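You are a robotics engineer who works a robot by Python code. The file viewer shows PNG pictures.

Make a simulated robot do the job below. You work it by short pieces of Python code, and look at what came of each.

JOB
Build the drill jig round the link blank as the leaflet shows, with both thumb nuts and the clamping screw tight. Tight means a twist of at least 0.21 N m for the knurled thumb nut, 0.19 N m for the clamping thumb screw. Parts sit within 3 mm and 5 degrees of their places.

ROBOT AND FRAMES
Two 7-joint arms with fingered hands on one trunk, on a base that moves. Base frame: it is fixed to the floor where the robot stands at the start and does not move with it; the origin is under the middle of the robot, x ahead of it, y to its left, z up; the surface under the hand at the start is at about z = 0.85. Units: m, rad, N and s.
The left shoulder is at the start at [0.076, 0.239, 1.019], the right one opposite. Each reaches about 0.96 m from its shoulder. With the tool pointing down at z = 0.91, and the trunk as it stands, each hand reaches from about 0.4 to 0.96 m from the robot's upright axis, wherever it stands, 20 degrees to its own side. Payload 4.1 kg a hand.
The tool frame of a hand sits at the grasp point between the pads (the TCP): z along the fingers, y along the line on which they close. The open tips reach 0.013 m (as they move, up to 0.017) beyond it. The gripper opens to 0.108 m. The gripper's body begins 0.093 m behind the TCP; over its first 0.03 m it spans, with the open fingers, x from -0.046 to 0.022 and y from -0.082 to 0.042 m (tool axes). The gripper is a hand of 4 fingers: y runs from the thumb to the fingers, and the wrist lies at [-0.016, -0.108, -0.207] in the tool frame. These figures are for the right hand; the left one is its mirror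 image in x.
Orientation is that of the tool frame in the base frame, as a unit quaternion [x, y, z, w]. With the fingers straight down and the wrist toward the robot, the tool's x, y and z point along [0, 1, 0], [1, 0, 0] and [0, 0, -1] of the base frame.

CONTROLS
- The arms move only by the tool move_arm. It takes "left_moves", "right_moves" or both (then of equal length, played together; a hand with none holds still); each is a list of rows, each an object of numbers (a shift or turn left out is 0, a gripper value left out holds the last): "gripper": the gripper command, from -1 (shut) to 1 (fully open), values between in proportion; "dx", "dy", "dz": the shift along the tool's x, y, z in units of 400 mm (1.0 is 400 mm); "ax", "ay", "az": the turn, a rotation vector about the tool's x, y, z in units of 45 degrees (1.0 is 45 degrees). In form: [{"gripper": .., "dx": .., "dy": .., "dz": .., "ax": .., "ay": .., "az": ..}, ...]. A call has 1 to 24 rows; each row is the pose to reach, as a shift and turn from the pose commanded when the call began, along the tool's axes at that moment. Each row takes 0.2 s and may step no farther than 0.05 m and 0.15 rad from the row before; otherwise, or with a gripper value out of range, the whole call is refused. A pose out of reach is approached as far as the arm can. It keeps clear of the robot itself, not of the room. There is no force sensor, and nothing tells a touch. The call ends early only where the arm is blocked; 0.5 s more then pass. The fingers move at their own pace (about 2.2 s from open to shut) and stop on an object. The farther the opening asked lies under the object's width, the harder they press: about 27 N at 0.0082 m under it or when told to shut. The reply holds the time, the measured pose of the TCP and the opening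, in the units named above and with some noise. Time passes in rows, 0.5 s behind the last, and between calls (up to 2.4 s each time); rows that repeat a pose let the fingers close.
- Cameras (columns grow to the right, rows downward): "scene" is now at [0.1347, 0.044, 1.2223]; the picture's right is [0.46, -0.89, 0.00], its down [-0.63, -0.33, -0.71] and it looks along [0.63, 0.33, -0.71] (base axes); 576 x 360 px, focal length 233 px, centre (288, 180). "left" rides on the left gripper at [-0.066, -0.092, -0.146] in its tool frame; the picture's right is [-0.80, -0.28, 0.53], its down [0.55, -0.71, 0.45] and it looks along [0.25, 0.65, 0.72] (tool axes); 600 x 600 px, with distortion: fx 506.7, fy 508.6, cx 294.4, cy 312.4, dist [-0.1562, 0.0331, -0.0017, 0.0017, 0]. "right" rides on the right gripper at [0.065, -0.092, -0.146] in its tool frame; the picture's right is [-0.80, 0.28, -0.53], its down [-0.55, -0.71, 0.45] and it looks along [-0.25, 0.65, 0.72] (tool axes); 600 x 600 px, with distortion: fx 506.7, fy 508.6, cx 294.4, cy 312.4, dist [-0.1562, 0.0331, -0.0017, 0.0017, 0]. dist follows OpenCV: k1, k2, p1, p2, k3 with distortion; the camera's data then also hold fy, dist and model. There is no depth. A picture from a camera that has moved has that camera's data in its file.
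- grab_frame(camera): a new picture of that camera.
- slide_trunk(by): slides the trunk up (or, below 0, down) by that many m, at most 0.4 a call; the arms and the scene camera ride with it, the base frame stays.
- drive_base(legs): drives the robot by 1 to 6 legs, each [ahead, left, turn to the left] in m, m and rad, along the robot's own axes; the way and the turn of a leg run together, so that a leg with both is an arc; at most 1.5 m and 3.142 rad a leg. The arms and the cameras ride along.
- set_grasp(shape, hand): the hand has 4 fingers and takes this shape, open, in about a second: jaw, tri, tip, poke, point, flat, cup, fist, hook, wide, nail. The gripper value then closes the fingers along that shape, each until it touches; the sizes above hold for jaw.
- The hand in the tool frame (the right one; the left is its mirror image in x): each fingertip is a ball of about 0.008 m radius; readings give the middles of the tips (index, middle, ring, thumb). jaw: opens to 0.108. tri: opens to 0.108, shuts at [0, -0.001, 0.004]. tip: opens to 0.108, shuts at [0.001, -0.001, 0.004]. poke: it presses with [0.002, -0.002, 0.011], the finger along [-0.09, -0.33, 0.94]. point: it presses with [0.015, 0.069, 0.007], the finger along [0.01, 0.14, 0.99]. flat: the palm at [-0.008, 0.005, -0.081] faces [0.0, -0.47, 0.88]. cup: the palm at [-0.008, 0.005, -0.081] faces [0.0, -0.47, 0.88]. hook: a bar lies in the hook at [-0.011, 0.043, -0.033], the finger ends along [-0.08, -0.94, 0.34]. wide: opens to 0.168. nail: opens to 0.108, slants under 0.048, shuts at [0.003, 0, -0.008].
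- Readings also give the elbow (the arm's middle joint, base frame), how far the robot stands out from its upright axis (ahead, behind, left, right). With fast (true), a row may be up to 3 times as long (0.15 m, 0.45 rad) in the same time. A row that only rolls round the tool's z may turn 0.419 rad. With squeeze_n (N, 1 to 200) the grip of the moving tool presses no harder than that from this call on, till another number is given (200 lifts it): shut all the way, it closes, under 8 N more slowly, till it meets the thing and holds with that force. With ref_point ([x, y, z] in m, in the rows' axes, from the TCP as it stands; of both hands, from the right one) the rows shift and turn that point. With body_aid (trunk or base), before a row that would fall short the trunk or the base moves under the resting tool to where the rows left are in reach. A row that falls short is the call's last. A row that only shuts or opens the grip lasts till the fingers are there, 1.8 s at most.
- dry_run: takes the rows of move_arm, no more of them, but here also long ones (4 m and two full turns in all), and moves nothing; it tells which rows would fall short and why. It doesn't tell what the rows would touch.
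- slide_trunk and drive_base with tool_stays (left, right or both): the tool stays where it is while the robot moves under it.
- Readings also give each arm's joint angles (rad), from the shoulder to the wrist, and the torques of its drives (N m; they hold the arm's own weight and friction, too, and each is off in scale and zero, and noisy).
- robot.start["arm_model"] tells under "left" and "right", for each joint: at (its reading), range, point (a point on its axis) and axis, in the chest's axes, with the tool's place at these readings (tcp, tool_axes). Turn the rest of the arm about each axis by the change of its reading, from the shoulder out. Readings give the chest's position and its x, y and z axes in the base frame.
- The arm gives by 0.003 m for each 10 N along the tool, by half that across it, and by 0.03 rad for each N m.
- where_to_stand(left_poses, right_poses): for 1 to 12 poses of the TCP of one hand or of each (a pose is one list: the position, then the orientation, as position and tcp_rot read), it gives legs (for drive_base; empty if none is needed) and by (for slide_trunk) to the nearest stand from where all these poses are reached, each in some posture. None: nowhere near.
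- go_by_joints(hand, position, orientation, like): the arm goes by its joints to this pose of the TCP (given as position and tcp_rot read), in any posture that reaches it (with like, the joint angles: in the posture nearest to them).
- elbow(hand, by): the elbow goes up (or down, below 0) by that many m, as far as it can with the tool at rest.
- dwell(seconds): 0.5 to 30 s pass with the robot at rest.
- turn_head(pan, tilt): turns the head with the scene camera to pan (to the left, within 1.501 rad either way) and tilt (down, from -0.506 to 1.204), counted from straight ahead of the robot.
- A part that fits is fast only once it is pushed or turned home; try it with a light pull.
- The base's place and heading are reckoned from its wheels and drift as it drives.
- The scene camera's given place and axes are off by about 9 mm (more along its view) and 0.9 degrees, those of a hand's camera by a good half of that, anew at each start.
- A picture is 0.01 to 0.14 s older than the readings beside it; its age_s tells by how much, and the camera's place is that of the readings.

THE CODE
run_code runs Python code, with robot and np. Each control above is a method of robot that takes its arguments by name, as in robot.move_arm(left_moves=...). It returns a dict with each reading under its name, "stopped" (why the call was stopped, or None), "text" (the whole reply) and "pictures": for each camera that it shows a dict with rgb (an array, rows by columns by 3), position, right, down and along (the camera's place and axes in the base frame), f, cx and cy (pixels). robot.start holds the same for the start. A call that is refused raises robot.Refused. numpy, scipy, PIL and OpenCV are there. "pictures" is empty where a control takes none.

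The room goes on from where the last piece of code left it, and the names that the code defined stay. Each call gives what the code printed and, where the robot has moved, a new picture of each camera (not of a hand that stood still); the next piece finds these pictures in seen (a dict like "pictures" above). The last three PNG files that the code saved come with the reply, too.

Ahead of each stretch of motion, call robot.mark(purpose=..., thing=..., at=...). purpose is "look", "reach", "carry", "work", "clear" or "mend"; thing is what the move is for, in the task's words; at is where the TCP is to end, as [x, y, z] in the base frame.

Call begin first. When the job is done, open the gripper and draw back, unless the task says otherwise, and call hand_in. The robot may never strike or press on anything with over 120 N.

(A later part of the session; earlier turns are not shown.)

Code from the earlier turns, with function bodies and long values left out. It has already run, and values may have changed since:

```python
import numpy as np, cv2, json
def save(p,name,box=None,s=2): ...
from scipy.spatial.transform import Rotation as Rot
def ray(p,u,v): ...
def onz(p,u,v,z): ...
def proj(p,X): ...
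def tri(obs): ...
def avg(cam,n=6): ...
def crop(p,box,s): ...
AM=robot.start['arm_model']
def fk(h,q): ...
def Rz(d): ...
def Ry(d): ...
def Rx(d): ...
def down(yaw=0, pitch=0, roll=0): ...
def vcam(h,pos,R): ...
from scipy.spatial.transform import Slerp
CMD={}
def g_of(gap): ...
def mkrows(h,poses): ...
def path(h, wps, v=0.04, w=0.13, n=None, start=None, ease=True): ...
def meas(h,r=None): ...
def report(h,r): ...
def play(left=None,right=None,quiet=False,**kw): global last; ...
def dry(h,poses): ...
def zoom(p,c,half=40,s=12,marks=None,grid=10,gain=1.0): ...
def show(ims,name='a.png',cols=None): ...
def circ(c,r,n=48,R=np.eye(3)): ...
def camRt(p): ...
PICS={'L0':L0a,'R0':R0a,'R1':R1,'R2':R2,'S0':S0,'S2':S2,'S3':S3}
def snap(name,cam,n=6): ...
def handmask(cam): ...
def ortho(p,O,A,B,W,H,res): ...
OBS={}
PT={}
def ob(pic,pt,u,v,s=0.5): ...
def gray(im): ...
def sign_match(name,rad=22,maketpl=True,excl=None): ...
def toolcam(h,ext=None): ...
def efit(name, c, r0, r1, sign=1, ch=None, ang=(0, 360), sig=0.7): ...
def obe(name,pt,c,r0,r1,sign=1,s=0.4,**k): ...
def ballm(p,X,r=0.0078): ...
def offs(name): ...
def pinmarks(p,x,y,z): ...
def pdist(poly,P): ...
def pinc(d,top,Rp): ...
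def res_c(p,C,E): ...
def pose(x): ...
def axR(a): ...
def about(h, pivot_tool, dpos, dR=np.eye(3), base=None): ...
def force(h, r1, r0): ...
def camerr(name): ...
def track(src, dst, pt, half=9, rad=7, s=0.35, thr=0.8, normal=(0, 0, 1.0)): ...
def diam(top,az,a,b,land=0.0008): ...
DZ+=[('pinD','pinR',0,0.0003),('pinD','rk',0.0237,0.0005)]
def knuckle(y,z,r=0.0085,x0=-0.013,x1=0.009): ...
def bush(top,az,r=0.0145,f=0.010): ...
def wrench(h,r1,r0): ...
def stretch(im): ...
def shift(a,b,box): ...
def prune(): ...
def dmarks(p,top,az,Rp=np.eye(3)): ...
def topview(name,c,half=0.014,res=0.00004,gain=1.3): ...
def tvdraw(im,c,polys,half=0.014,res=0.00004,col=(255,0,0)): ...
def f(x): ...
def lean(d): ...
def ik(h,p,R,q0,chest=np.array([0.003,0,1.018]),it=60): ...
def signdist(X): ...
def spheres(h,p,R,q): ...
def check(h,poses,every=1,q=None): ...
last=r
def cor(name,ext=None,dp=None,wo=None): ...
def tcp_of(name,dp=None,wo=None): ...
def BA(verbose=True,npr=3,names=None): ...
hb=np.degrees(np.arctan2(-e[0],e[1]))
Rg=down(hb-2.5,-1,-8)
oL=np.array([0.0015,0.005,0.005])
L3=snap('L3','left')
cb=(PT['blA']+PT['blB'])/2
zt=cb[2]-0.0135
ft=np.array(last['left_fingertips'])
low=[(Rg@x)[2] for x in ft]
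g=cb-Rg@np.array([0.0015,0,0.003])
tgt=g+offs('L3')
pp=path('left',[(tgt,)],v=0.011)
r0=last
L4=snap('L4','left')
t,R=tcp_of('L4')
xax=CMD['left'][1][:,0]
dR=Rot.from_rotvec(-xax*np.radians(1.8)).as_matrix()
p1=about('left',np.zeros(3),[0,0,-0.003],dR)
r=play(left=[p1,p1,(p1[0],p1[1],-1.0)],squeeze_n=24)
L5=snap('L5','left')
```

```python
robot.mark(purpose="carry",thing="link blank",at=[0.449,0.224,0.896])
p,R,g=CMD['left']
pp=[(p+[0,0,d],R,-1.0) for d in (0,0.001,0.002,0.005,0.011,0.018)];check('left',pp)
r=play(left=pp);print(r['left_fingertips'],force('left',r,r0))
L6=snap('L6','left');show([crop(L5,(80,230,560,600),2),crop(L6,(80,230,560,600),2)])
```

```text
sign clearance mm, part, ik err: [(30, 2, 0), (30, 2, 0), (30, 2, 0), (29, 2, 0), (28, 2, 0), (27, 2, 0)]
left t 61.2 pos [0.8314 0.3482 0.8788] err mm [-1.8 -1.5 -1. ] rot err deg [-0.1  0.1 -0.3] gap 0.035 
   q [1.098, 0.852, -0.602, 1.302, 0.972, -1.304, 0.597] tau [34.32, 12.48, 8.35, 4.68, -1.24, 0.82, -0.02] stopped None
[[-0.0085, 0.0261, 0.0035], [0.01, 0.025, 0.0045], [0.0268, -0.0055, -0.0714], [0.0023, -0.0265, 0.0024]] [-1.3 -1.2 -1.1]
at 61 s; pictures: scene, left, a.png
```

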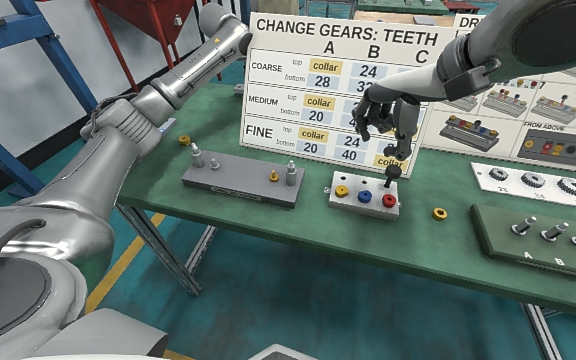

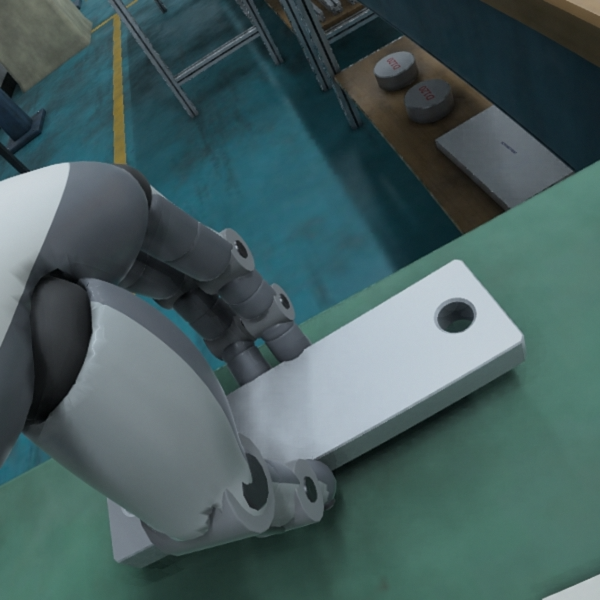

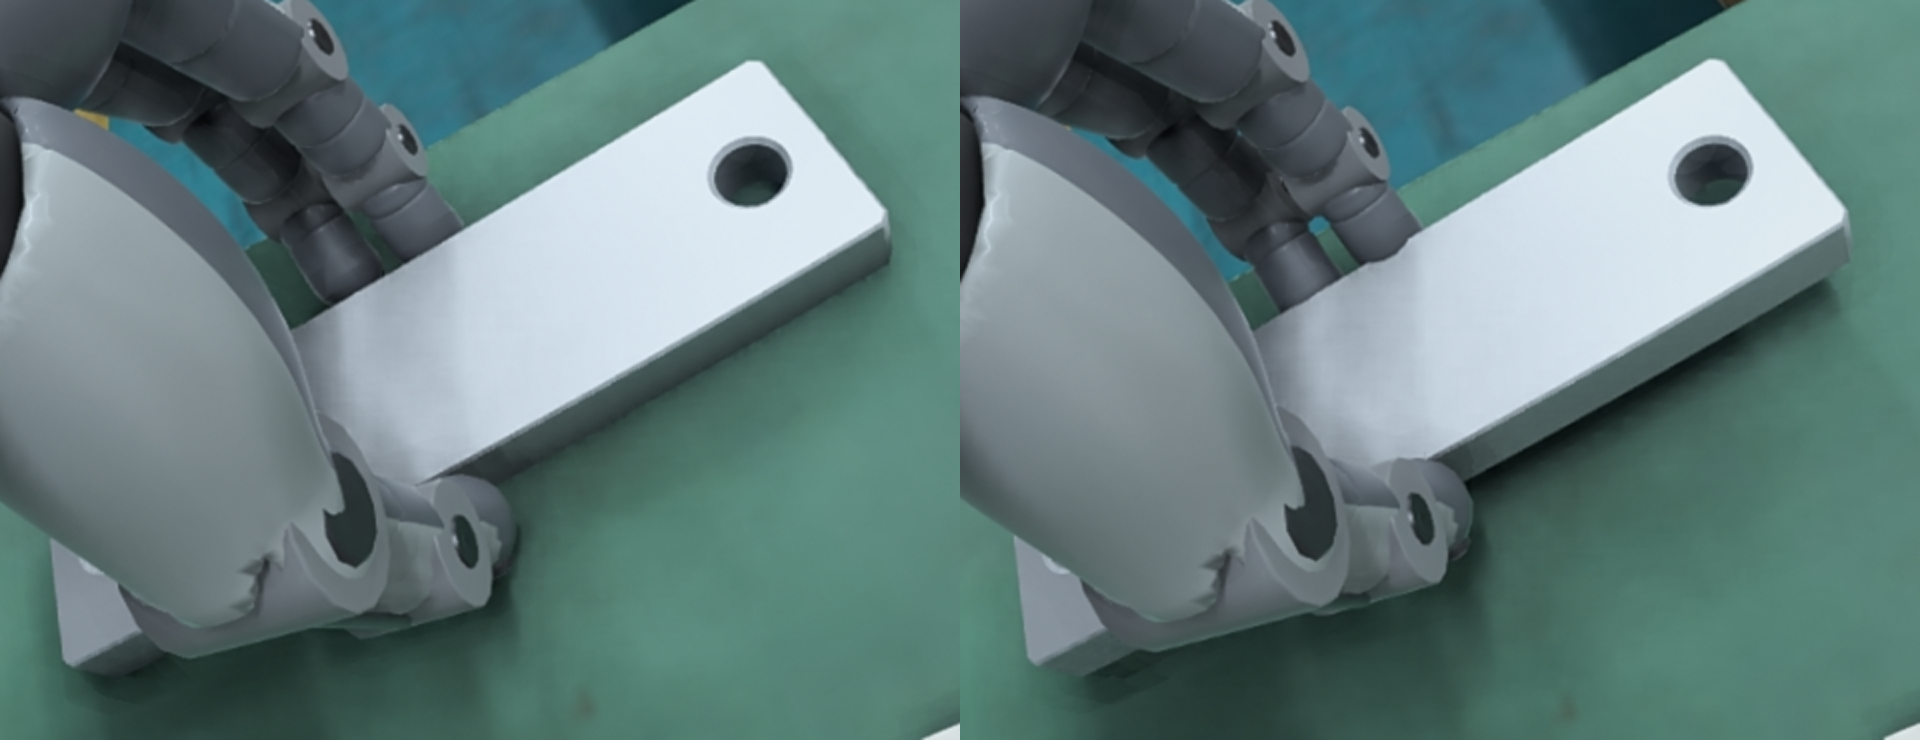

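```python
print([(k,track('L4','L5',k,half=20,rad=10)) for k in ('blB',)],[(k,track('L4','L5',k,half=12,rad=10)) for k in ('blC1','blC2')]);BA(verbose=False);print(camerr('L5'))
t,R=tcp_of('L5');cb=(PT['blA']+PT['blB'])/2;e=PT['blA']-PT['blB'];hb=np.degrees(np.arctan2(-e[0],e[1]))
e2=PT['blC1']-PT['blC2'];print(hb,np.degrees(np.arctan2(e2[1],e2[0])))
blT=(R.T@(cb-t),R.T@Rz(hb));print(blT[0])   # blank's top centre and axes in the tool
HB=2.72;cj=(PT['hL']+PT['hR'])/2
Rn=Rz(HB)@blT[1].T;tgt=cj+[0,0,0.0238+0.008+0.0135]-Rn@blT[0]+[0.001,0.0035,0.003];print(tgt)
p,R,g=CMD['left']
pp=path('left',[(p+[-0.003,0.05,0.035],),((0.76,0.455,0.96),),((0.60,0.45,0.985),),((0.475,0.34,0.99),Rn),(tgt+[0,0.004,0.05],),(tgt,)],v=0.036);check('left',pp);dry('left',pp)
r=play(left=pp);print(r['left_fingertips'])
L7=snap('L7','left');R28=snap('R28','right');S18=snap('S18','scene');print(sign_match('L7'),sign_match('S18'),sign_match('R28'))
show([crop(L7,(80,180,600,600),2),crop(R28,(0,0,260,300),3)]);save(S18,'b.png',(170,110,330,220),8)
```

```text
[('blB', (array([-2.,  1.]), 1.0))] [('blC1', (array([-2. ,  1.5]), 1.0)), ('blC2', (array([-2.8,  1. ]), 1.0))]
[ 0.4 -2.  -2.5]
5.897134846668198 5.931044252334884
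[ 0.0004 -0.002  -0.0017]
[0.4509 0.2257 0.9186]
sign clearance mm, part, ik err: [(38, 0, 0), (38, 0, 0), (45, 0, 0), (57, 0, 0), (74, 0, 0), (86, 0, 0), (102, 0, 0), (124, 0, 0), (136, 9, 0), (137, 8, 0), (135, 8, 0), (127, 8, 0), (119, 8, 0), (114, 8, 0), (113, 8, 0), (113, 8, 1), (116, 6, 41), (118, 6, 67), (114, 6, 78), (100, 6, 90), (91, 6, 93)]
left hand would fall short: row 18, 19, 20, 21 (row 18: joint 1, 4 at its end (1 is at the shoulder); short by 0.037 m and 0.0 rad; another posture of the arm reaches the last pose; with body_aid the robot looks for a place from which the rows are in reach)
left fingertips at the last pose, as now bent (base frame): [[0.476, 0.214, 0.917], [0.475, 0.233, 0.914], [0.443, 0.26, 0.985], [0.423, 0.225, 0.915]]
left t 66.3 pos [0.4607 0.2939 0.9879] err mm [ 9.8 68.2 69.3] rot err deg [ 0.  -0.1 -0. ] gap 0.0345 
   q [-0.77, 1.967, 1.141, 2.52, 1.475, -1.072, 1.295] tau [11.91, 6.59, 8.37, -5.48, -1.61, 0.54, 0.1] stopped None
[[-0.0085, 0.0261, 0.0035], [0.0088, 0.0259, 0.004], [0.0265, -0.0039, -0.0714], [0.0014, -0.0254, 0.0034]]
3 17 8
at 66 s; pictures: scene, left, b.png
```

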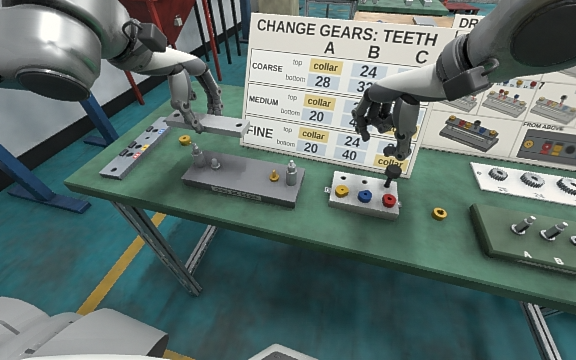

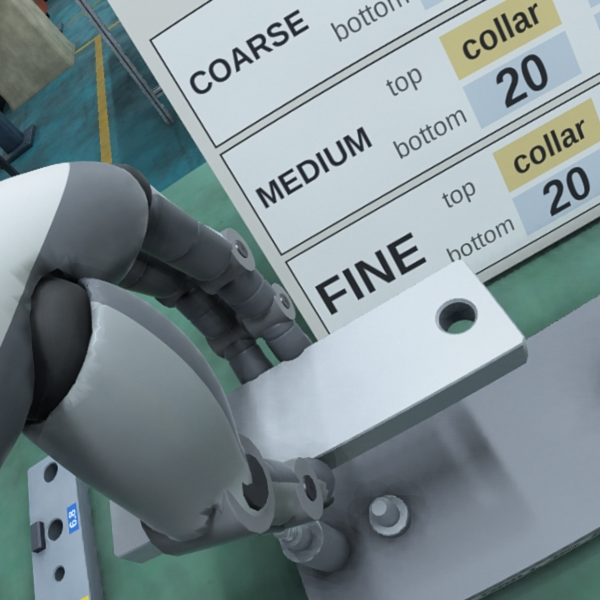

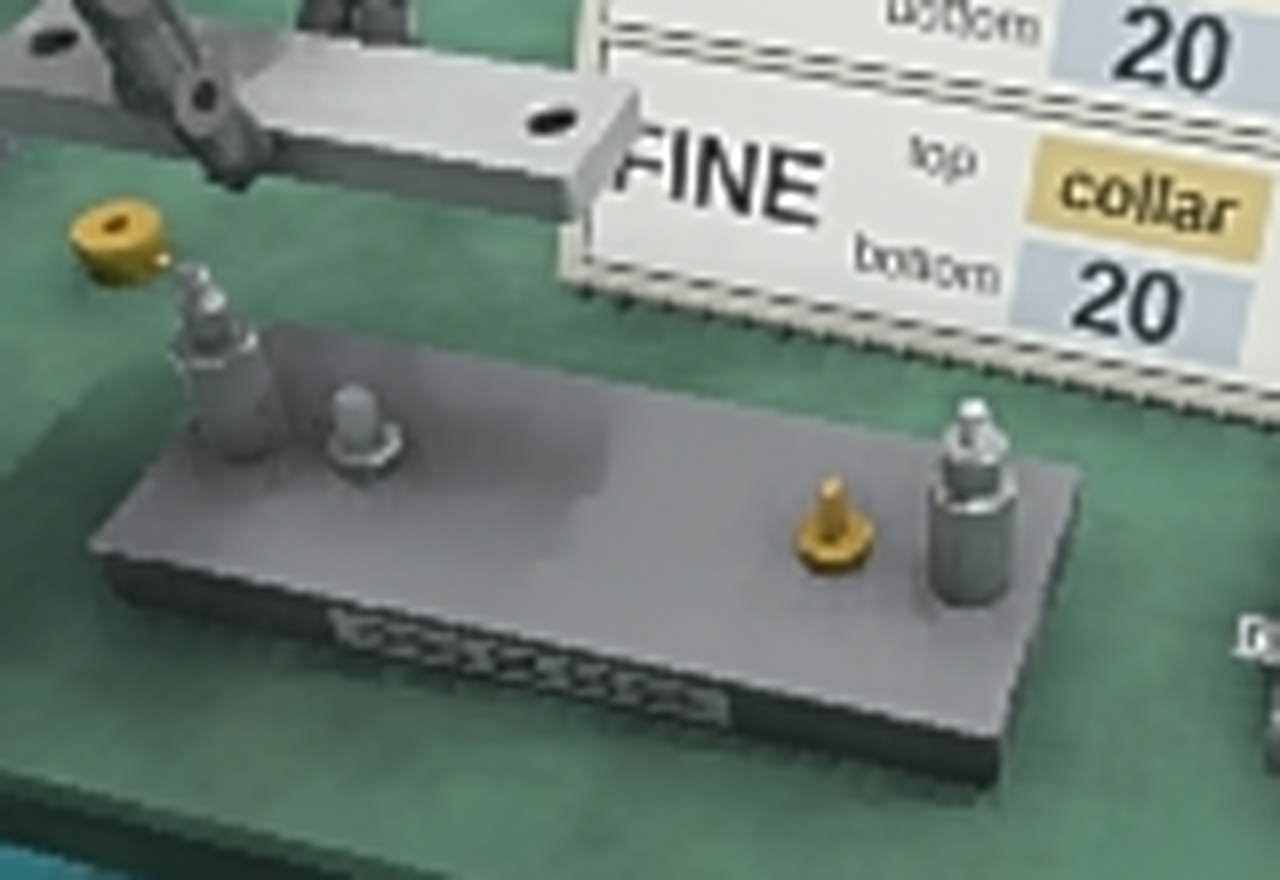

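```python
print(last['text'])
_dry=dry
def dry(h,poses,must=True):
    idx=np.unique(np.linspace(0,len(poses)-1,min(24,len(poses))).round().astype(int))
    t=robot.dry_run(**{h+'_moves':mkrows(h,[poses[i] for i in idx])})['text'].split('\n')[0];print(t)
    if must and 'every row is in reach' not in t: raise RuntimeError('out of reach')
    return t
def ik2(h,p,R,q0,chest,it=40,pull=0.15):
    q=np.array(q0,float);lim=np.array(AM[h]['range']);mid=lim.mean(1);hw=(lim[:,1]-lim[:,0])/2
    for i in range(it):
        f,Rf,pts,axs=fk(h,q);e=np.r_[np.array(p)-chest-f,0.3*Rot.from_matrix(R@Rf.T).as_rotvec()]
        if np.linalg.norm(e)<2e-4 and i>2: break
        J=np.vstack([np.cross(axs,f-pts).T,0.3*axs.T]);Ji=J.T@np.linalg.inv(J@J.T+1e-4*np.eye(6))
        u=(q-mid)/hw;dq=Ji@e-(np.eye(7)-Ji@J)@(pull*u**5)*(i<12);q=np.clip(q+dq*min(1,0.3/np.abs(dq).max()),lim[:,0],lim[:,1])
    return q,np.linalg.norm(e)
def yawrange(h,p,q0,chest,y0=0):
    q,e=ik2(h,p,down(y0),q0,chest,80)
    if e>0.002: return None
    out=[]
    for sg in (-1,1):
        qq=q.copy();y=y0
        while abs(y-y0)<400:
            q2,e=ik2(h,p,down(y+sg*10),qq,chest,25)
            if e>0.002 or np.abs(q2-qq).max()>0.6: break
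            qq=q2;y+=sg*10
        out.append(y)
    return out
qL=np.array(PICS['L1']['r']['left_joint angles']);qR=np.array(PICS['R26']['r']['right_joint angles'])
for bx,by,dz in ((0,0,0),(0,0,0.15),(0,0,0.3),(0,0,-0.12),(-0.08,0,0),(-0.08,0.1,0),(-0.08,0,0.15),(0,0.1,0.3)):
    ch=np.array([0.003+bx,by,1.018+dz])
    print((bx,by,dz),'L centre',yawrange('left',[0.448,0.223,0.91],qL,ch),'L postL',yawrange('left',[0.443,0.328,0.93],qL,ch),'L postR',yawrange('left',[0.452,0.118,0.93],qL,ch),'R postR',yawrange('right',[0.452,0.118,0.93],qR,ch),'R centre',yawrange('right',[0.448,0.21,0.95],qR,ch),'R rack',yawrange('right',[0.459,-0.03,0.88],qR,ch))
```

```text
time_s: 66.3
left_position: [0.4607, 0.2939, 0.9879]
left_tcp_rot: [0.704, 0.707, -0.042, 0.056]
left_finger_gap: 0.0345
left_shape: tri
left_fingertips: [[-0.0085, 0.0261, 0.0035], [0.0088, 0.0259, 0.004], [0.0265, -0.0039, -0.0714], [0.0014, -0.0254, 0.0034]]
left_joint angles: [-0.77, 1.967, 1.141, 2.52, 1.475, -1.072, 1.295]
left_joint torques: [11.91, 6.59, 8.37, -5.48, -1.61, 0.54, 0.1]
left_elbow: [0.1104, 0.5872, 1.1741]
left hand out of reach, approached as far as the arm can: row 17 (row 17: joint 4 at its end (1 is at the shoulder); short by 0.016 m and 0.0 rad)
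right_position: [0.4742, -0.0229, 0.9865]
right_tcp_rot: [0.344, 0.939, -0.001, 0.003]
right_finger_gap: 0.0321
right_shape: nail
right_fingertips: [[0.0009, 0.0227, -0.0086], [-0.0092, -0.0044, -0.0513], [-0.0277, -0.0078, -0.0584], [-0.0012, -0.0249, -0.0088]]
right_joint angles: [1.831, 1.086, -1.312, 2.039, -1.463, 1.014, -2.573]
right_joint torques: [20.43, 5.98, 13.98, -4.21, 0.34, -1.17, 0.25]
right_elbow: [0.3702, -0.445, 1.1966]
left joints allow a turn about the tool's z of: [4.014, 0.0]
trunk travel left (down, up): [-0.525, 0.415]
robot x, y, heading: [0.0016, -0.001, -0.0]
stands out: [0.536, 0.289, 0.667, 0.513]
chest position: [0.0031, 0.0009, 1.0201]
chest axes: [[1.0, 0.0, -0.0032], [0.0, 1.0, -0.001], [0.0032, 0.001, 1.0]]
head pan, tilt: [0.3, 0.799]
(0, 0, 0) L centre None L postL None L postR None R postR [-400, 70] R centre [-100, 80] R rack [-300, 60]
(0, 0, 0.15) L centre None L postL None L postR None R postR [-400, 80] R centre [-400, 80] R rack [-400, 180]
(0, 0, 0.3) L centre [-310, 100] L postL [-270, 50] L postR [-320, 20] R postR [-400, 190] R centre [-400, 170] R rack [-280, 160]
(0, 0, -0.12) L centre None L postL [-170, 90] L postR None R postR [-100, 70] R centre [-70, 70] R rack [-310, 60]
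(-0.08, 0, 0) L centre [-250, 0] L postL [-230, 100] L postR [-250, 130] R postR [-130, 60] R centre [-80, 70] R rack [-310, 60]
(-0.08, 0.1, 0) L centre [-260, 130] L postL None L postR [-260, 120] R postR [-310, 60] R centre [-120, 60] R rack [-310, 50]
(-0.08, 0, 0.15) L centre [-250, 70] L postL [-240, 90] L postR [-260, 60] R postR [-400, 70] R centre [-100, 70] R rack [-400, 60]
(0, 0.1, 0.3) L centre [-320, 80] L postL [-310, 30] L postR [-300, 10] R postR [-400, 180] R centre [-400, 200] R rack [-290, 140]
at 66 s; pictures: none, as the robot has not moved
```

```python
pm,Rm=meas('left');CMD['left']=[np.array([0.4615,0.2950,0.9880]),CMD['left'][1],-1.0]
q0=np.array(last['left_joint angles']);Rn=CMD['left'][1]
for P in ([0.4615,0.295,0.988],[0.50,0.295,0.988],[0.52,0.28,0.97],[0.53,0.25,0.97],[0.54,0.25,0.98]):
    q=q0.copy();o=[]
    for dz in np.arange(0,0.351,0.035):
        q,e=ik2('left',P,Rn,q,np.array([0.003,0,1.018+dz]));o.append((round(e*1e3),round(q[3],2)))
    print(P,o,np.round(q,2))
    for dz in (0.3,0.35):
        q2,e=ik2('left',[0.449,0.225,0.896],Rn,q,np.array([0.003,0,1.018+dz]));print('   seat',dz,round(e*1e3),np.round(q2,2),fk('left',q2)[2][3]+[0,0,1.018+dz])
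print(robot.where_to_stand(left_poses=[[0.449,0.225,0.896,*Rot.from_matrix(Rn).as_quat()],[0.449,0.225,0.96,*Rot.from_matrix(Rn).as_quat()]])['text'])
```

```text
[0.4615, 0.295, 0.988] [(0, np.float64(2.5)), (21, np.float64(2.51)), (39, np.float64(2.51)), (47, np.float64(2.51)), (38, np.float64(2.51)), (6, np.float64(2.51)), (0, np.float64(2.46)), (0, np.float64(2.39)), (1, np.float64(2.31)), (44, np.float64(2.22)), (115, np.float64(2.17))] [-1.15  2.57  0.23  2.17 -0.51 -0.73  2.99]
   seat 0.3 238 [-1.15  2.57  0.31  2.26 -0.41 -0.98  2.99] [0.2889 0.4859 1.4897]
   seat 0.35 324 [-1.15  2.57  0.31  2.24 -0.47 -1.09  3.  ] [0.2889 0.4859 1.5396]
[0.5, 0.295, 0.988] [(0, np.float64(2.4)), (0, np.float64(2.44)), (0, np.float64(2.46)), (0, np.float64(2.47)), (0, np.float64(2.45)), (0, np.float64(2.42)), (0, np.float64(2.36)), (0, np.float64(2.29)), (4, np.float64(2.2)), (58, np.float64(2.12)), (124, np.float64(2.07))] [-1.15  2.57  0.29  2.07 -0.48 -0.63  3.  ]
   seat 0.3 238 [-1.15  2.57  0.31  2.26 -0.41 -0.98  2.99] [0.2889 0.4859 1.4897]
   seat 0.35 324 [-1.15  2.57  0.31  2.24 -0.47 -1.09  3.  ] [0.2889 0.4859 1.5396]
[0.52, 0.28, 0.97] [(0, np.float64(2.37)), (0, np.float64(2.4)), (0, np.float64(2.42)), (0, np.float64(2.41)), (0, np.float64(2.39)), (0, np.float64(2.34)), (0, np.float64(2.29)), (2, np.float64(2.2)), (48, np.float64(2.12)), (110, np.float64(2.07)), (171, np.float64(2.03))] [-1.15  2.57  0.34  2.03 -0.45 -0.64  3.  ]
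   seat 0.3 238 [-1.15  2.57  0.31  2.26 -0.41 -0.98  2.99] [0.2889 0.4859 1.4897]
   seat 0.35 324 [-1.15  2.57  0.31  2.24 -0.47 -1.09  3.  ] [0.2889 0.4859 1.5396]
[0.53, 0.25, 0.97] [(0, np.float64(2.36)), (0, np.float64(2.39)), (0, np.float64(2.4)), (0, np.float64(2.39)), (0, np.float64(2.37)), (0, np.float64(2.33)), (0, np.float64(2.28)), (21, np.float64(2.21)), (77, np.float64(2.14)), (134, np.float64(2.09)), (191, np.float64(2.05))] [-1.15  2.57  0.38  2.05 -0.37 -0.67  2.98]
   seat 0.3 238 [-1.15  2.57  0.31  2.26 -0.41 -0.98  2.99] [0.2889 0.4859 1.4897]
   seat 0.35 324 [-1.15  2.57  0.31  2.24 -0.47 -1.09  3.  ] [0.2889 0.4859 1.5396]
[0.54, 0.25, 0.98] [(0, np.float64(2.32)), (0, np.float64(2.35)), (0, np.float64(2.37)), (0, np.float64(2.37)), (0, np.float64(2.35)), (0, np.float64(2.31)), (0, np.float64(2.27)), (12, np.float64(2.2)), (67, np.float64(2.13)), (122, np.float64(2.08)), (178, np.float64(2.03))] [-1.15  2.57  0.39  2.03 -0.34 -0.63  2.95]
   seat 0.3 238 [-1.15  2.57  0.31  2.26 -0.41 -0.98  2.99] [0.2889 0.4859 1.4897]
   seat 0.35 324 [-1.15  2.57  0.31  2.24 -0.47 -1.09  3.  ] [0.2889 0.4859 1.5396]
legs: []
by: 0.0
at 66 s; pictures: scene
```

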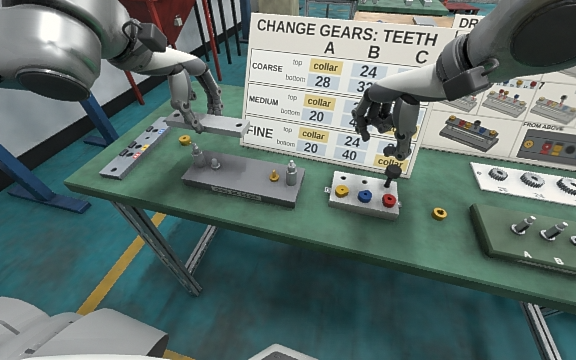

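```python
qr0=np.array(last['right_joint angles'])
def follow(h,q,poses,ch):
    worst=0;jump=0;mg=9;lim=np.array(AM[h]['range'])
    for p,R,*_ in poses:
        q2,e=ik2(h,p,R,q,ch,25);worst=max(worst,e);jump=max(jump,np.abs(q2-q).max());q=q2;mg=min(mg,(q-lim[:,0]).min(),(lim[:,1]-q).min())
    return q,(round(worst*1e3),round(jump,2),round(mg,2))
def line(a,b,n=12):
    S=Slerp([0,1],Rot.from_matrix([a[1],b[1]]));return [(np.array(a[0])*(1-u)+np.array(b[0])*u,S(u).as_matrix()) for u in np.linspace(0,1,n)[1:]]
for bx,by in ((-0.10,0),(-0.12,0.06),(-0.12,0.10),(-0.15,0.10),(-0.15,0.14)):
    q=q0.copy();qr=qr0.copy()
    for u in np.linspace(0,1,8):
        ch=np.array([0.003+bx*u,by*u,1.018]);q,e=ik2('left',*CMD['left'][:2],q,ch);qr,e=ik2('right',*CMD['right'][:2],qr,ch)
    A=CMD['left'][:2];B=([0.449,0.225,0.896],Rn);Cc=([0.49,0.53,0.865],down(88));D=([0.448,0.223,0.92],down(0))
    q1,i1=follow('left',q,line(A,B),ch);q2,i2=follow('left',q1,line(B,Cc,20),ch);q3,i3=follow('left',q2,line(Cc,D,20),ch)
    print((bx,by),'blank',np.round(q1,2),i1,'plate',np.round(q2,2),i2,i3)
    print('     L postL',yawrange('left',[0.443,0.328,0.93],q3,ch),'L postR',yawrange('left',[0.452,0.118,0.93],q3,ch),'L centre',yawrange('left',[0.448,0.21,0.95],q3,ch),'R postR',yawrange('right',[0.452,0.118,0.93],qr,ch),'R centre',yawrange('right',[0.448,0.21,0.95],qr,ch),'R red',yawrange('right',[0.446,0.27,0.93],qr,ch),'R rack',yawrange('right',[0.459,-0.03,0.88],qr,ch))
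```

```text
(-0.1, 0) blank [-0.79  2.43  0.69  2.35  0.98 -0.65  1.78] (0, np.float64(0.05), np.float64(0.13)) plate [-0.96  2.53  0.6   1.79  1.56 -1.26  2.28] (0, np.float64(0.07), np.float64(0.03)) (0, np.float64(0.06), np.float64(0.05))
     L postL [-130, 60] L postR None L centre [-100, 20] R postR [-110, 60] R centre [-70, 60] R red [-60, 60] R rack [-310, 50]
(-0.12, 0.06) blank [-0.91  2.57  0.87  2.28  1.01 -0.72  1.87] (4, np.float64(0.05), np.float64(0.0)) plate [-1.07  2.57  0.81  1.77  1.56 -1.39  2.35] (9, np.float64(0.06), np.float64(0.0)) (17, np.float64(0.06), np.float64(0.0))
     L postL [-110, 30] L postR None L centre None R postR [-130, 60] R centre [-90, 60] R red [-70, 60] R rack [-310, 50]
(-0.12, 0.1) blank [-1.03  2.57  1.06  2.27  1.03 -0.84  1.88] (32, np.float64(0.04), np.float64(0.0)) plate [-1.12  2.57  0.93  1.8   1.56 -1.47  2.42] (26, np.float64(0.06), np.float64(0.0)) (53, np.float64(0.05), np.float64(0.0))
     L postL [-100, 20] L postR None L centre None R postR [-320, 60] R centre [-100, 60] R red [-80, 60] R rack [-310, 40]
(-0.15, 0.1) blank [-1.09  2.57  1.11  2.18  1.07 -0.83  1.81] (48, np.float64(0.04), np.float64(0.0)) plate [-1.15  2.57  0.98  1.68  1.56 -1.47  2.36] (51, np.float64(0.06), np.float64(0.0)) (70, np.float64(0.06), np.float64(0.0))
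     L postL [-80, 10] L postR None L centre None R postR [-120, 50] R centre [-90, 60] R red [-80, 60] R rack [-320, 40]
(-0.15, 0.14) blank [-1.15  2.57  1.22  2.16  1.07 -0.92  1.85] (90, np.float64(0.04), np.float64(0.0)) plate [-1.15  2.57  1.04  1.71  1.58 -1.52  2.43] (84, np.float64(0.05), np.float64(0.0)) (115, np.float64(0.05), np.float64(0.0))
     L postL [-70, 0] L postR None L centre None R postR [-320, 50] R centre [-100, 50] R red [-90, 60] R rack [-320, 40]
at 66 s; pictures: none, as the robot has not moved
```

```python
def sols(h,p,R,ch,n=150,seed=0):
    rng=np.random.default_rng(seed);lim=np.array(AM[h]['range']);out=[]
    for i in range(n):
        q,e=ik2(h,p,R,rng.uniform(lim[:,0],lim[:,1]),ch,50,0.0)
        if e<5e-4: out.append((q,fk(h,q)[2][3]+ch,min((q-lim[:,0]).min(),(lim[:,1]-q).min())))
    return out
for bx,by in ((0,0),(-0.12,0.08)):
    ch=np.array([0.003+bx,by,1.018]);S=sols('left',[0.449,0.225,0.896],Rn,ch);S.sort(key=lambda s:s[1][2]);print(bx,by,len(S))
    for q,el,m in S[::max(1,len(S)//22)]: print('  ',np.round(q,2),np.round(el,2),round(m,2))
```

```text
0 0 32
   [ 0.67  0.91  0.04  2.4  -2.03  2.01 -2.17] [0.3  0.51 0.87] 0.0
   [ 0.67  0.91  0.04  2.4  -2.03  2.01 -2.17] [0.3  0.51 0.87] 0.0
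   [ 0.67  0.91  0.04  2.4  -2.03  2.01 -2.17] [0.3  0.51 0.87] 0.0
   [ 0.67  0.91  0.04  2.4  -2.03  2.01 -2.17] [0.3  0.51 0.87] 0.0
   [ 0.67  0.91  0.04  2.4  -2.03  2.01 -2.17] [0.3  0.51 0.87] 0.0
   [ 0.67  0.91  0.04  2.4  -2.03  2.01 -2.17] [0.3  0.51 0.87] 0.0
   [ 0.67  0.91  0.04  2.4  -2.03  2.01 -2.17] [0.3  0.51 0.87] 0.0
   [ 0.7   1.1  -0.11  2.39 -1.95  1.81 -2.06] [0.28 0.55 0.93] 0.12
   [ 0.76  1.23 -0.23  2.39 -1.9   1.67 -2.  ] [0.27 0.57 0.97] 0.12
   [ 0.76  1.25 -0.24  2.39 -1.9   1.65 -1.99] [0.27 0.57 0.98] 0.12
   [ 0.78  1.27 -0.27  2.39 -1.89  1.62 -1.98] [0.26 0.57 0.99] 0.12
   [ 0.81  1.32 -0.33  2.39 -1.88  1.56 -1.95] [0.26 0.58 1.01] 0.12
   [ 0.87  1.39 -0.43  2.4  -1.86  1.49 -1.92] [0.25 0.58 1.03] 0.12
   [ 0.97  1.46 -0.57  2.4  -1.85  1.4  -1.89] [0.24 0.59 1.06] 0.11
   [ 1.16  1.54 -0.82  2.41 -1.84  1.28 -1.85] [0.23 0.58 1.1 ] 0.11
   [ 1.33  1.58 -1.02  2.41 -1.84  1.21 -1.82] [0.22 0.58 1.13] 0.1
   [ 1.52  1.61 -1.25  2.42 -1.84  1.14 -1.8 ] [0.22 0.58 1.15] 0.1
   [ 1.6   1.61 -1.35  2.42 -1.85  1.11 -1.78] [0.22 0.57 1.16] 0.1
   [ 2.35 -0.4   2.22  2.41 -1.2  -1.48 -1.49] [ 0.32 -0.05  1.18] 0.0
   [ 1.88  1.61 -1.67  2.42 -1.86  1.02 -1.75] [0.21 0.56 1.19] 0.09
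   [-1.15  2.2   1.35  2.29 -1.8   0.97 -1.82] [0.19 0.55 1.19] 0.0
   [ 2.47 -0.29  2.38  2.41 -1.22 -1.32 -1.56] [ 0.31 -0.03  1.23] 0.11
   [ 2.49 -0.26  2.42  2.4  -1.23 -1.28 -1.58] [ 0.3  -0.03  1.24] 0.11
   [ 2.54 -0.2   2.48  2.4  -1.23 -1.21 -1.61] [ 0.3  -0.01  1.27] 0.08
   [ 2.58  1.4  -2.53  2.4  -1.93  0.68 -1.55] [0.2 0.5 1.3] 0.04
   [ 2.6  -0.1   2.57  2.4  -1.24 -1.1  -1.66] [0.29 0.01 1.3 ] 0.0
   [ 2.6   1.37 -2.57  2.4  -1.93  0.66 -1.53] [0.2  0.49 1.31] 0.0
   [ 2.6   1.37 -2.57  2.4  -1.93  0.66 -1.53] [0.2  0.49 1.31] 0.0
   [-0.36  2.51  0.41  2.31 -1.71  0.5  -1.66] [0.17 0.46 1.31] 0.05
   [-0.33  2.57  0.36  2.31 -1.71  0.45 -1.64] [0.17 0.44 1.33] 0.0
   [-0.33  2.57  0.36  2.31 -1.71  0.45 -1.64] [0.17 0.44 1.33] 0.0
   [-0.33  2.57  0.36  2.31 -1.71  0.45 -1.64] [0.17 0.44 1.33] 0.0
-0.12 0.08 50
   [ 0.84  0.65 -0.46  2.36  0.76 -2.01  1.2 ] [0.26 0.49 0.85] 0.0
   [ 0.84  0.65 -0.46  2.36  0.76 -2.01  1.2 ] [0.26 0.49 0.85] 0.0
   [ 0.84  0.65 -0.46  2.36  0.76 -2.01  1.2 ] [0.26 0.49 0.85] 0.0
   [ 0.84  0.65 -0.46  2.36  0.76 -2.01  1.2 ] [0.26 0.49 0.85] 0.0
   [ 0.84  0.65 -0.46  2.36  0.76 -2.01  1.2 ] [0.26 0.49 0.85] 0.0
   [ 0.86  0.62 -0.15  2.08 -2.38  2.01 -2.35] [0.26 0.49 0.86] 0.0
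   [ 0.86  0.63 -0.16  2.08 -2.37  2.   -2.33] [0.26 0.49 0.86] 0.01
   [ 0.88  0.68 -0.21  2.07 -2.33  1.95 -2.28] [0.26 0.51 0.87] 0.05
   [ 0.94  0.87 -0.63  2.38  0.89 -1.81  1.37] [0.25 0.55 0.92] 0.13
   [ 0.98  0.92 -0.69  2.38  0.91 -1.75  1.41] [0.25 0.56 0.94] 0.13
   [ 1.01  0.91 -0.48  2.05 -2.14  1.72 -2.08] [0.26 0.56 0.95] 0.28
   [ 1.02  0.98 -0.76  2.39  0.93 -1.68  1.46] [0.25 0.57 0.96] 0.12
   [ 1.08  1.   -0.6   2.05 -2.08  1.62 -2.02] [0.25 0.57 0.99] 0.39
   [ 1.21  1.13 -1.02  2.4   0.98 -1.48  1.58] [0.24 0.59 1.03] 0.11
   [ 1.27  1.13 -0.89  2.05 -1.99  1.43 -1.91] [0.24 0.58 1.05] 0.46
   [ 1.33  1.19 -1.18  2.41  0.98 -1.38  1.63] [0.23 0.59 1.07] 0.11
   [ 1.37  1.17 -1.02  2.05 -1.96  1.35 -1.87] [0.24 0.59 1.08] 0.46
   [ 1.58  1.22 -1.3   2.05 -1.91  1.19 -1.8 ] [0.23 0.58 1.14] 0.46
   [ 1.79  1.26 -1.75  2.41  0.96 -1.07  1.81] [0.21 0.58 1.18] 0.1
   [-1.15  2.55  1.18  2.27  1.03 -0.91  1.79] [0.17 0.55 1.21] 0.0
   [ 2.03  1.22 -2.07  2.4   0.91 -0.91  1.92] [0.2  0.55 1.23] 0.11
   [ 2.08  1.21 -2.13  2.4   0.9  -0.87  1.95] [0.2  0.55 1.24] 0.11
   [ 2.22  1.15 -2.32  2.39  0.84 -0.76  2.04] [0.19 0.52 1.27] 0.12
   [ 2.39  1.04 -2.56  2.37  0.71 -0.59  2.23] [0.18 0.48 1.32] 0.0
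   [ 2.39  1.04 -2.57  2.36  0.71 -0.58  2.24] [0.18 0.48 1.32] 0.0
at 66 s; pictures: none, as the robot has not moved
```

```python
def jdev(h,qa,qb,ch):
    pa,Ra,_,_=fk(h,qa);pb,Rb,_,_=fk(h,qb);o=[]
    for u in np.linspace(0,1,9):
        p,R,_,_=fk(h,qa+(qb-qa)*u);o.append(np.r_[(p+ch)*1e3,np.degrees(Rot.from_matrix(R@Ra.T).magnitude())])
    return np.round(o).astype(int).tolist()
for bx,by in ((0,0),(-0.08,0.03),(-0.16,0.06)):
    q=q0.copy()
    for u in np.linspace(0,1,8):
        ch=np.array([0.003+bx*u,by*u,1.018]);q,e=ik2('left',*CMD['left'][:2],q,ch)
    print(bx,by,np.round(q,2),round(e*1e3),np.round(fk('left',q)[2][3]+ch,2))
    for P in ([0.4615,0.295,0.988],[0.45,0.23,0.985]):
        S=[s for s in sols('left',P,Rn,ch,120) if s[0][4]>0 and s[0][1]>0.3 and s[0][0]>0 and s[2]>0.02];S.sort(key=lambda s:s[1][2])
        for s_ in S[::max(1,len(S)//4)]: print('   ',P,np.round(s_[0],2),np.round(s_[1],2),jdev('left',q,s_[0],ch)[2:7:2])
```

```text
0 0 [-0.45  1.98  0.82  2.51  1.5  -1.04  1.28] 0 [0.11 0.58 1.18]
-0.08 0.03 [-0.58  2.27  0.78  2.3   1.47 -0.8   1.34] 0 [0.09 0.56 1.25]
    [0.4615, 0.295, 0.988] [ 0.86  1.07 -0.18  2.38  1.24 -1.88  1.17] [0.24 0.56 0.95] [[443, 408, 1026, 14], [432, 445, 1008, 19], [446, 399, 983, 14]]
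    [0.4615, 0.295, 0.988] [ 0.98  1.38 -0.47  2.4   1.33 -1.53  1.26] [0.18 0.61 1.05] [[448, 390, 1021, 12], [439, 420, 1011, 16], [450, 380, 990, 12]]
    [0.4615, 0.295, 0.988] [ 1.03  1.43 -0.54  2.4   1.34 -1.47  1.27] [0.18 0.61 1.06] [[448, 388, 1020, 12], [440, 417, 1011, 16], [451, 378, 991, 12]]
    [0.4615, 0.295, 0.988] [ 2.4   1.59 -2.23  2.41  1.33 -0.88  1.39] [0.11 0.58 1.24] [[453, 405, 1018, 15], [460, 401, 995, 20], [472, 324, 977, 14]]
    [0.45, 0.23, 0.985] [ 0.98  0.95 -0.31  2.45  1.19 -1.98  1.34] [0.28 0.52 0.95] [[439, 412, 1018, 16], [430, 432, 990, 22], [447, 357, 967, 16]]
    [0.45, 0.23, 0.985] [ 1.15  1.25 -0.61  2.46  1.28 -1.63  1.44] [0.24 0.57 1.05] [[443, 394, 1017, 14], [437, 407, 998, 20], [449, 338, 979, 15]]
    [0.45, 0.23, 0.985] [ 1.17  1.28 -0.65  2.46  1.29 -1.6   1.45] [0.23 0.58 1.06] [[444, 392, 1017, 14], [438, 405, 999, 19], [450, 337, 979, 15]]
    [0.45, 0.23, 0.985] [ 2.37  1.45 -2.17  2.48  1.25 -0.9   1.63] [0.14 0.54 1.27] [[453, 395, 1015, 17], [463, 363, 990, 23], [467, 260, 975, 17]]
-0.16 0.06 [-0.74  2.5   0.86  2.05  1.54 -0.69  1.3 ] 0 [0.07 0.53 1.27]
    [0.4615, 0.295, 0.988] [ 0.97  0.81 -0.25  2.14  0.99 -1.96  1.  ] [0.22 0.52 0.92] [[422, 505, 1075, 22], [392, 581, 1029, 29], [432, 494, 967, 21]]
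    [0.4615, 0.295, 0.988] [ 1.15  1.2  -0.67  2.17  1.22 -1.53  1.2 ] [0.17 0.59 1.04] [[430, 478, 1067, 20], [406, 541, 1037, 27], [438, 463, 986, 20]]
    [0.4615, 0.295, 0.988] [ 1.38  1.35 -1.    2.18  1.29 -1.31  1.26] [0.14 0.6  1.11] [[431, 475, 1067, 20], [411, 532, 1039, 27], [443, 449, 991, 20]]
    [0.4615, 0.295, 0.988] [ 2.28  1.36 -2.18  2.18  1.36 -0.77  1.4 ] [0.1  0.56 1.27] [[429, 503, 1069, 24], [432, 517, 1012, 33], [467, 371, 970, 23]]
    [0.45, 0.23, 0.985] [ 1.06  0.8  -0.42  2.19  1.   -1.94  1.19] [0.24 0.5  0.95] [[419, 505, 1065, 23], [396, 563, 1008, 31], [438, 446, 953, 22]]
    [0.45, 0.23, 0.985] [ 1.22  1.06 -0.71  2.21  1.16 -1.64  1.34] [0.21 0.55 1.03] [[425, 486, 1062, 22], [405, 535, 1019, 30], [442, 424, 970, 22]]
    [0.45, 0.23, 0.985] [ 1.44  1.22 -1.03  2.23  1.23 -1.4   1.42] [0.18 0.57 1.11] [[427, 480, 1064, 22], [413, 520, 1024, 30], [447, 405, 979, 22]]
    [0.45, 0.23, 0.985] [ 2.19  1.27 -2.01  2.24  1.29 -0.88  1.58] [0.13 0.54 1.26] [[429, 495, 1067, 25], [435, 494, 1012, 35], [465, 329, 975, 25]]
    [0.45, 0.23, 0.985] [ 2.35  1.22 -2.22  2.23  1.3  -0.75  1.62] [0.12 0.51 1.3 ] [[429, 499, 1065, 27], [444, 478, 1003, 37], [468, 297, 968, 27]]
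at 66 s; pictures: none, as the robot has not moved
```

```python
for bx,by in ((-0.15,0.04),(-0.16,0.07)):
    ch=np.array([0.003+bx,by,1.019])
    for P in ([0.44,0.25,1.0],):
        S=[s for s in sols('left',P,Rn,ch,250) if s[0][4]>0 and s[0][1]>0.3 and s[0][0]>0 and s[2]>0.02];S.sort(key=lambda s:s[1][2])
        for s_ in S[::max(1,len(S)//7)]: print(bx,by,np.round(s_[0],2),np.round(s_[1],2),jdev('left',q0,s_[0],ch)[0:9:2])
```

```text
-0.15 0.04 [ 1.03  0.92 -0.35  2.25  1.12 -1.92  1.18] [0.23 0.52 0.96] [[307, 331, 990, 0], [321, 437, 1012, 16], [350, 461, 988, 22], [404, 387, 971, 16], [440, 250, 1000, 0]]
-0.15 0.04 [ 1.13  1.12 -0.55  2.26  1.22 -1.69  1.27] [0.2  0.56 1.02] [[307, 331, 990, 0], [325, 417, 1008, 14], [357, 431, 991, 19], [406, 364, 980, 15], [440, 250, 1000, 0]]
-0.15 0.04 [ 1.19  1.19 -0.65  2.26  1.25 -1.6   1.3 ] [0.18 0.57 1.05] [[307, 331, 990, 0], [327, 410, 1006, 13], [360, 420, 992, 18], [407, 355, 982, 14], [440, 250, 1000, 0]]
-0.15 0.04 [ 1.34  1.31 -0.87  2.27  1.29 -1.44  1.34] [0.16 0.58 1.1 ] [[307, 331, 990, 0], [330, 398, 1003, 12], [365, 400, 991, 17], [409, 338, 985, 13], [440, 250, 1000, 0]]
-0.15 0.04 [ 1.69  1.42 -1.34  2.28  1.33 -1.2   1.4 ] [0.13 0.58 1.17] [[307, 331, 990, 0], [334, 383, 997, 11], [373, 371, 986, 16], [414, 306, 983, 13], [440, 250, 1000, 0]]
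-0.15 0.04 [ 2.19  1.41 -1.97  2.28  1.35 -0.92  1.47] [0.1  0.55 1.25] [[307, 331, 990, 0], [340, 370, 989, 13], [384, 331, 975, 19], [418, 256, 972, 15], [440, 250, 1000, 0]]
-0.15 0.04 [ 2.27  1.39 -2.07  2.28  1.35 -0.87  1.48] [0.1  0.54 1.26] [[307, 331, 990, 0], [341, 368, 987, 13], [386, 322, 973, 20], [418, 245, 969, 16], [440, 250, 1000, 0]]
-0.15 0.04 [ 2.33  1.37 -2.15  2.28  1.35 -0.83  1.49] [0.1  0.54 1.28] [[307, 331, 990, 0], [342, 366, 986, 14], [388, 314, 971, 21], [417, 235, 967, 17], [440, 250, 1000, 0]]
-0.15 0.04 [ 2.56  1.26 -2.48  2.27  1.35 -0.63  1.54] [0.08 0.5  1.32] [[307, 331, 990, 0], [346, 356, 980, 17], [392, 272, 960, 27], [411, 184, 950, 22], [440, 250, 1000, 0]]
-0.16 0.07 [ 1.08  0.85 -0.41  2.21  1.07 -1.94  1.21] [0.24 0.52 0.96] [[297, 361, 990, 0], [313, 473, 1012, 17], [347, 493, 982, 24], [407, 404, 966, 18], [440, 250, 1000, 0]]
-0.16 0.07 [ 1.22  1.09 -0.67  2.23  1.2  -1.66  1.33] [0.2  0.57 1.04] [[297, 361, 990, 0], [318, 448, 1006, 15], [356, 454, 987, 21], [409, 374, 977, 16], [440, 250, 1000, 0]]
-0.16 0.07 [ 1.31  1.17 -0.8   2.24  1.24 -1.55  1.37] [0.19 0.58 1.07] [[297, 361, 990, 0], [320, 439, 1004, 14], [359, 440, 988, 20], [410, 362, 980, 15], [440, 250, 1000, 0]]
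-0.16 0.07 [ 1.45  1.26 -1.    2.25  1.27 -1.42  1.41] [0.17 0.59 1.11] [[297, 361, 990, 0], [323, 429, 1002, 14], [363, 423, 988, 19], [411, 345, 982, 15], [440, 250, 1000, 0]]
-0.16 0.07 [ 1.76  1.34 -1.41  2.26  1.31 -1.19  1.46] [0.15 0.59 1.18] [[297, 361, 990, 0], [327, 415, 997, 13], [371, 393, 984, 19], [414, 313, 981, 15], [440, 250, 1000, 0]]
-0.16 0.07 [ 2.2   1.32 -1.98  2.25  1.34 -0.91  1.53] [0.12 0.56 1.26] [[297, 361, 990, 0], [333, 401, 990, 15], [382, 349, 975, 22], [415, 257, 971, 18], [440, 250, 1000, 0]]
-0.16 0.07 [ 2.28  1.3  -2.08  2.25  1.34 -0.85  1.55] [0.11 0.55 1.28] [[297, 361, 990, 0], [334, 398, 988, 16], [383, 338, 972, 24], [414, 244, 967, 19], [440, 250, 1000, 0]]
-0.16 0.07 [ 2.37  1.27 -2.2   2.25  1.35 -0.78  1.57] [0.1  0.54 1.3 ] [[297, 361, 990, 0], [335, 394, 986, 17], [385, 324, 969, 25], [412, 227, 963, 20], [440, 250, 1000, 0]]
-0.16 0.07 [ 2.53  1.18 -2.43  2.24  1.35 -0.63  1.61] [0.09 0.51 1.33] [[297, 361, 990, 0], [338, 386, 982, 19], [387, 291, 963, 30], [404, 188, 950, 24], [440, 250, 1000, 0]]
at 66 s; pictures: none, as the robot has not moved
```

```python
robot.mark(purpose="mend",thing="link blank",at=[0.445,0.24,1.01])
r=robot.drive_base(legs=[[-0.15,0.05,0.0]],tool_stays='right');last=r;print(r['text'])
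```

```text
time_s: 70.1
left_position: [0.3452, 0.3327, 0.9882]
left_tcp_rot: [0.704, 0.707, -0.042, 0.056]
left_finger_gap: 0.0345
left_shape: tri
left_fingertips: [[-0.0085, 0.0261, 0.0035], [0.0088, 0.0259, 0.004], [0.0265, -0.0039, -0.0714], [0.0014, -0.0254, 0.0034]]
left_joint angles: [-0.761, 1.967, 1.148, 2.515, 1.491, -1.08, 1.288]
left_joint torques: [11.15, 8.0, 9.05, -5.28, -1.67, 0.52, 0.05]
left_elbow: [-0.0097, 0.6298, 1.1715]
right_position: [0.4775, -0.0222, 0.9846]
right_tcp_rot: [0.343, 0.939, -0.002, 0.001]
right_finger_gap: 0.0321
right_shape: nail
right_fingertips: [[0.0009, 0.0227, -0.0086], [-0.0092, -0.0044, -0.0513], [-0.0277, -0.0078, -0.0584], [-0.0012, -0.0249, -0.0088]]
right_joint angles: [1.716, 1.068, -1.312, 1.693, -1.346, 1.021, -2.986]
right_joint torques: [23.24, 7.17, 15.31, -3.38, 0.56, -1.25, 0.23]
right_elbow: [0.2717, -0.4102, 1.1623]
trunk travel left (down, up): [-0.523, 0.417]
robot x, y, heading: [-0.1202, 0.0364, -0.003]
stands out: [0.654, 0.289, 0.667, 0.523]
chest position: [-0.1129, 0.0393, 1.0168]
chest axes: [[1.0, 0.0002, -0.0035], [-0.0002, 1.0, -0.0009], [0.0035, 0.0009, 1.0]]
head pan, tilt: [0.3, 0.799]
cut short: leg 1
at 70 s; pictures: scene, left
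```

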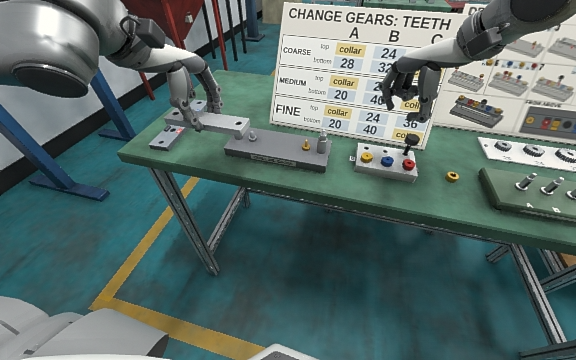

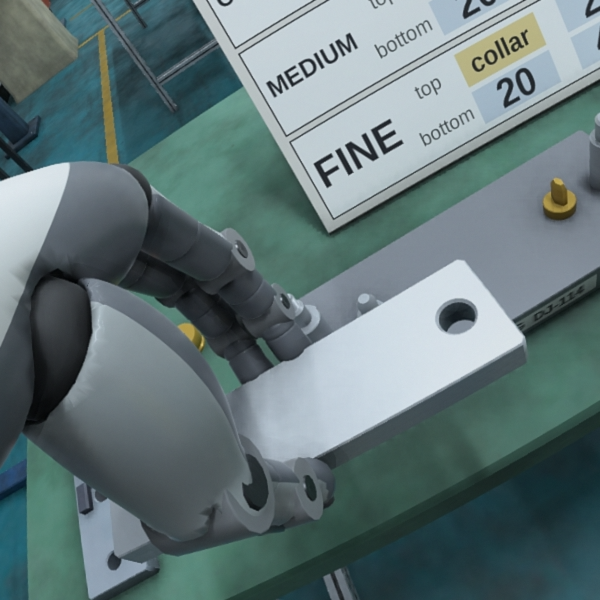

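```python
ch=np.array(last['chest position']);q0=np.array(last['left_joint angles'])
for P in ([0.447,0.235,1.01],[0.449,0.225,0.896]):
    S=[s for s in sols('left',P,Rn,ch,250) if s[0][4]>0 and s[0][1]>0.3 and s[0][0]>0 and s[2]>0.02];S.sort(key=lambda s:s[1][2]);print(P)
    for s_ in S[::max(1,len(S)//6)]: print(np.round(s_[0],2),np.round(s_[1],2),jdev('left',q0,s_[0],ch)[2:7:2])
```

```text
[0.447, 0.235, 1.01]
[ 1.08  0.95 -0.36  2.32  1.2  -1.94  1.29] [0.26 0.52 0.98] [[349, 426, 1011, 16], [375, 440, 990, 21], [421, 365, 979, 16]]
[ 1.18  1.15 -0.57  2.33  1.28 -1.71  1.36] [0.23 0.56 1.04] [[354, 407, 1007, 14], [381, 412, 994, 19], [423, 343, 988, 14]]
[ 1.26  1.23 -0.69  2.34  1.31 -1.6   1.39] [0.21 0.57 1.07] [[356, 399, 1006, 13], [384, 400, 995, 18], [424, 333, 991, 14]]
[ 1.73  1.43 -1.31  2.35  1.37 -1.25  1.46] [0.16 0.58 1.18] [[362, 376, 999, 11], [396, 359, 992, 16], [429, 292, 992, 12]]
[ 2.27  1.42 -1.98  2.35  1.37 -0.95  1.52] [0.13 0.55 1.26] [[369, 362, 992, 12], [408, 317, 982, 19], [432, 240, 983, 15]]
[ 2.39  1.39 -2.14  2.35  1.37 -0.88  1.53] [0.12 0.54 1.28] [[371, 359, 990, 13], [410, 303, 979, 20], [432, 223, 978, 16]]
[ 2.65  1.25 -2.5   2.34  1.38 -0.65  1.59] [0.1  0.49 1.33] [[376, 347, 984, 17], [415, 255, 969, 27], [423, 168, 961, 22]]
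[0.449, 0.225, 0.896]
[ 0.88  0.99 -0.57  2.4   0.94 -1.73  1.33] [0.22 0.55 0.93] [[351, 425, 983, 14], [376, 436, 937, 20], [421, 358, 898, 15]]
[ 0.97  1.11 -0.71  2.41  0.98 -1.59  1.41] [0.22 0.57 0.97] [[354, 413, 981, 14], [382, 418, 940, 19], [423, 343, 904, 14]]
[ 1.05  1.18 -0.83  2.42  1.   -1.5   1.46] [0.21 0.57 1.01] [[356, 405, 980, 13], [385, 406, 941, 18], [425, 333, 907, 14]]
[ 1.18  1.26 -1.01  2.42  1.01 -1.38  1.52] [0.2  0.58 1.05] [[359, 397, 979, 13], [390, 392, 942, 18], [427, 319, 909, 13]]
[ 1.58  1.37 -1.52  2.43  0.99 -1.13  1.66] [0.19 0.57 1.14] [[366, 382, 975, 13], [402, 359, 939, 18], [433, 282, 910, 14]]
[ 1.98  1.35 -2.03  2.42  0.92 -0.9   1.8 ] [0.18 0.55 1.21] [[373, 372, 971, 15], [414, 325, 934, 21], [437, 238, 904, 16]]
[ 2.11  1.32 -2.2   2.42  0.88 -0.82  1.86] [0.17 0.54 1.24] [[376, 369, 970, 16], [419, 311, 932, 23], [437, 218, 901, 18]]
[ 2.28  1.24 -2.43  2.4   0.81 -0.69  1.98] [0.17 0.51 1.27] [[382, 364, 968, 18], [426, 284, 928, 27], [436, 184, 895, 20]]
at 70 s; pictures: none, as the robot has not moved
```

```python
robot.mark(purpose="carry",thing="link blank",at=[0.449,0.224,0.896])
P=[0.447,0.235,1.01]
r=robot.go_by_joints(hand='left',position=P,orientation=[float(x) for x in Rot.from_matrix(Rn).as_quat()],like=[1.4,1.32,-0.88,2.345,1.34,-1.46,1.42]);last=r
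CMD['left']=[np.array(P),Rn,-1.0];report('left',r);print(r['left_fingertips'],r['left_elbow'],r['chest position'])
pr_,Rr_=meas('right');CMD['right']=[pr_+[0.001,0.002,-0.001],Rr_,CMD['right'][2]]
# pictures after a drive get their own offset of the floor frame
EP={0:np.zeros(6),1:np.zeros(6)};EPOCH=1
def snap(name,cam,n=6):
    p=avg(cam,n);p['cam']=cam;p['r']=last;p['ep']=EPOCH
    if cam in CMD: p['cmd']=list(CMD[cam])
    PICS[name]=p;return p
L8=snap('L8','left');R29=snap('R29','right');S19=snap('S19','scene')
show([crop(L8,(0,0,600,600),1.5),crop(R29,(0,0,600,600),1.5)])
```

```text
Traceback (most recent call last):
  File "code81", line 4, in <module>
    r=robot.go_by_joints(hand='left',position=P,orientation=[float(x) for x in Rot.from_matrix(Rn).as_quat()],like=[1.4,1.32,-0.88,2.345,1.34,-1.46,1.42]);last=r
Refused: it found no way there; nothing moved
at 70 s; pictures: scene
```

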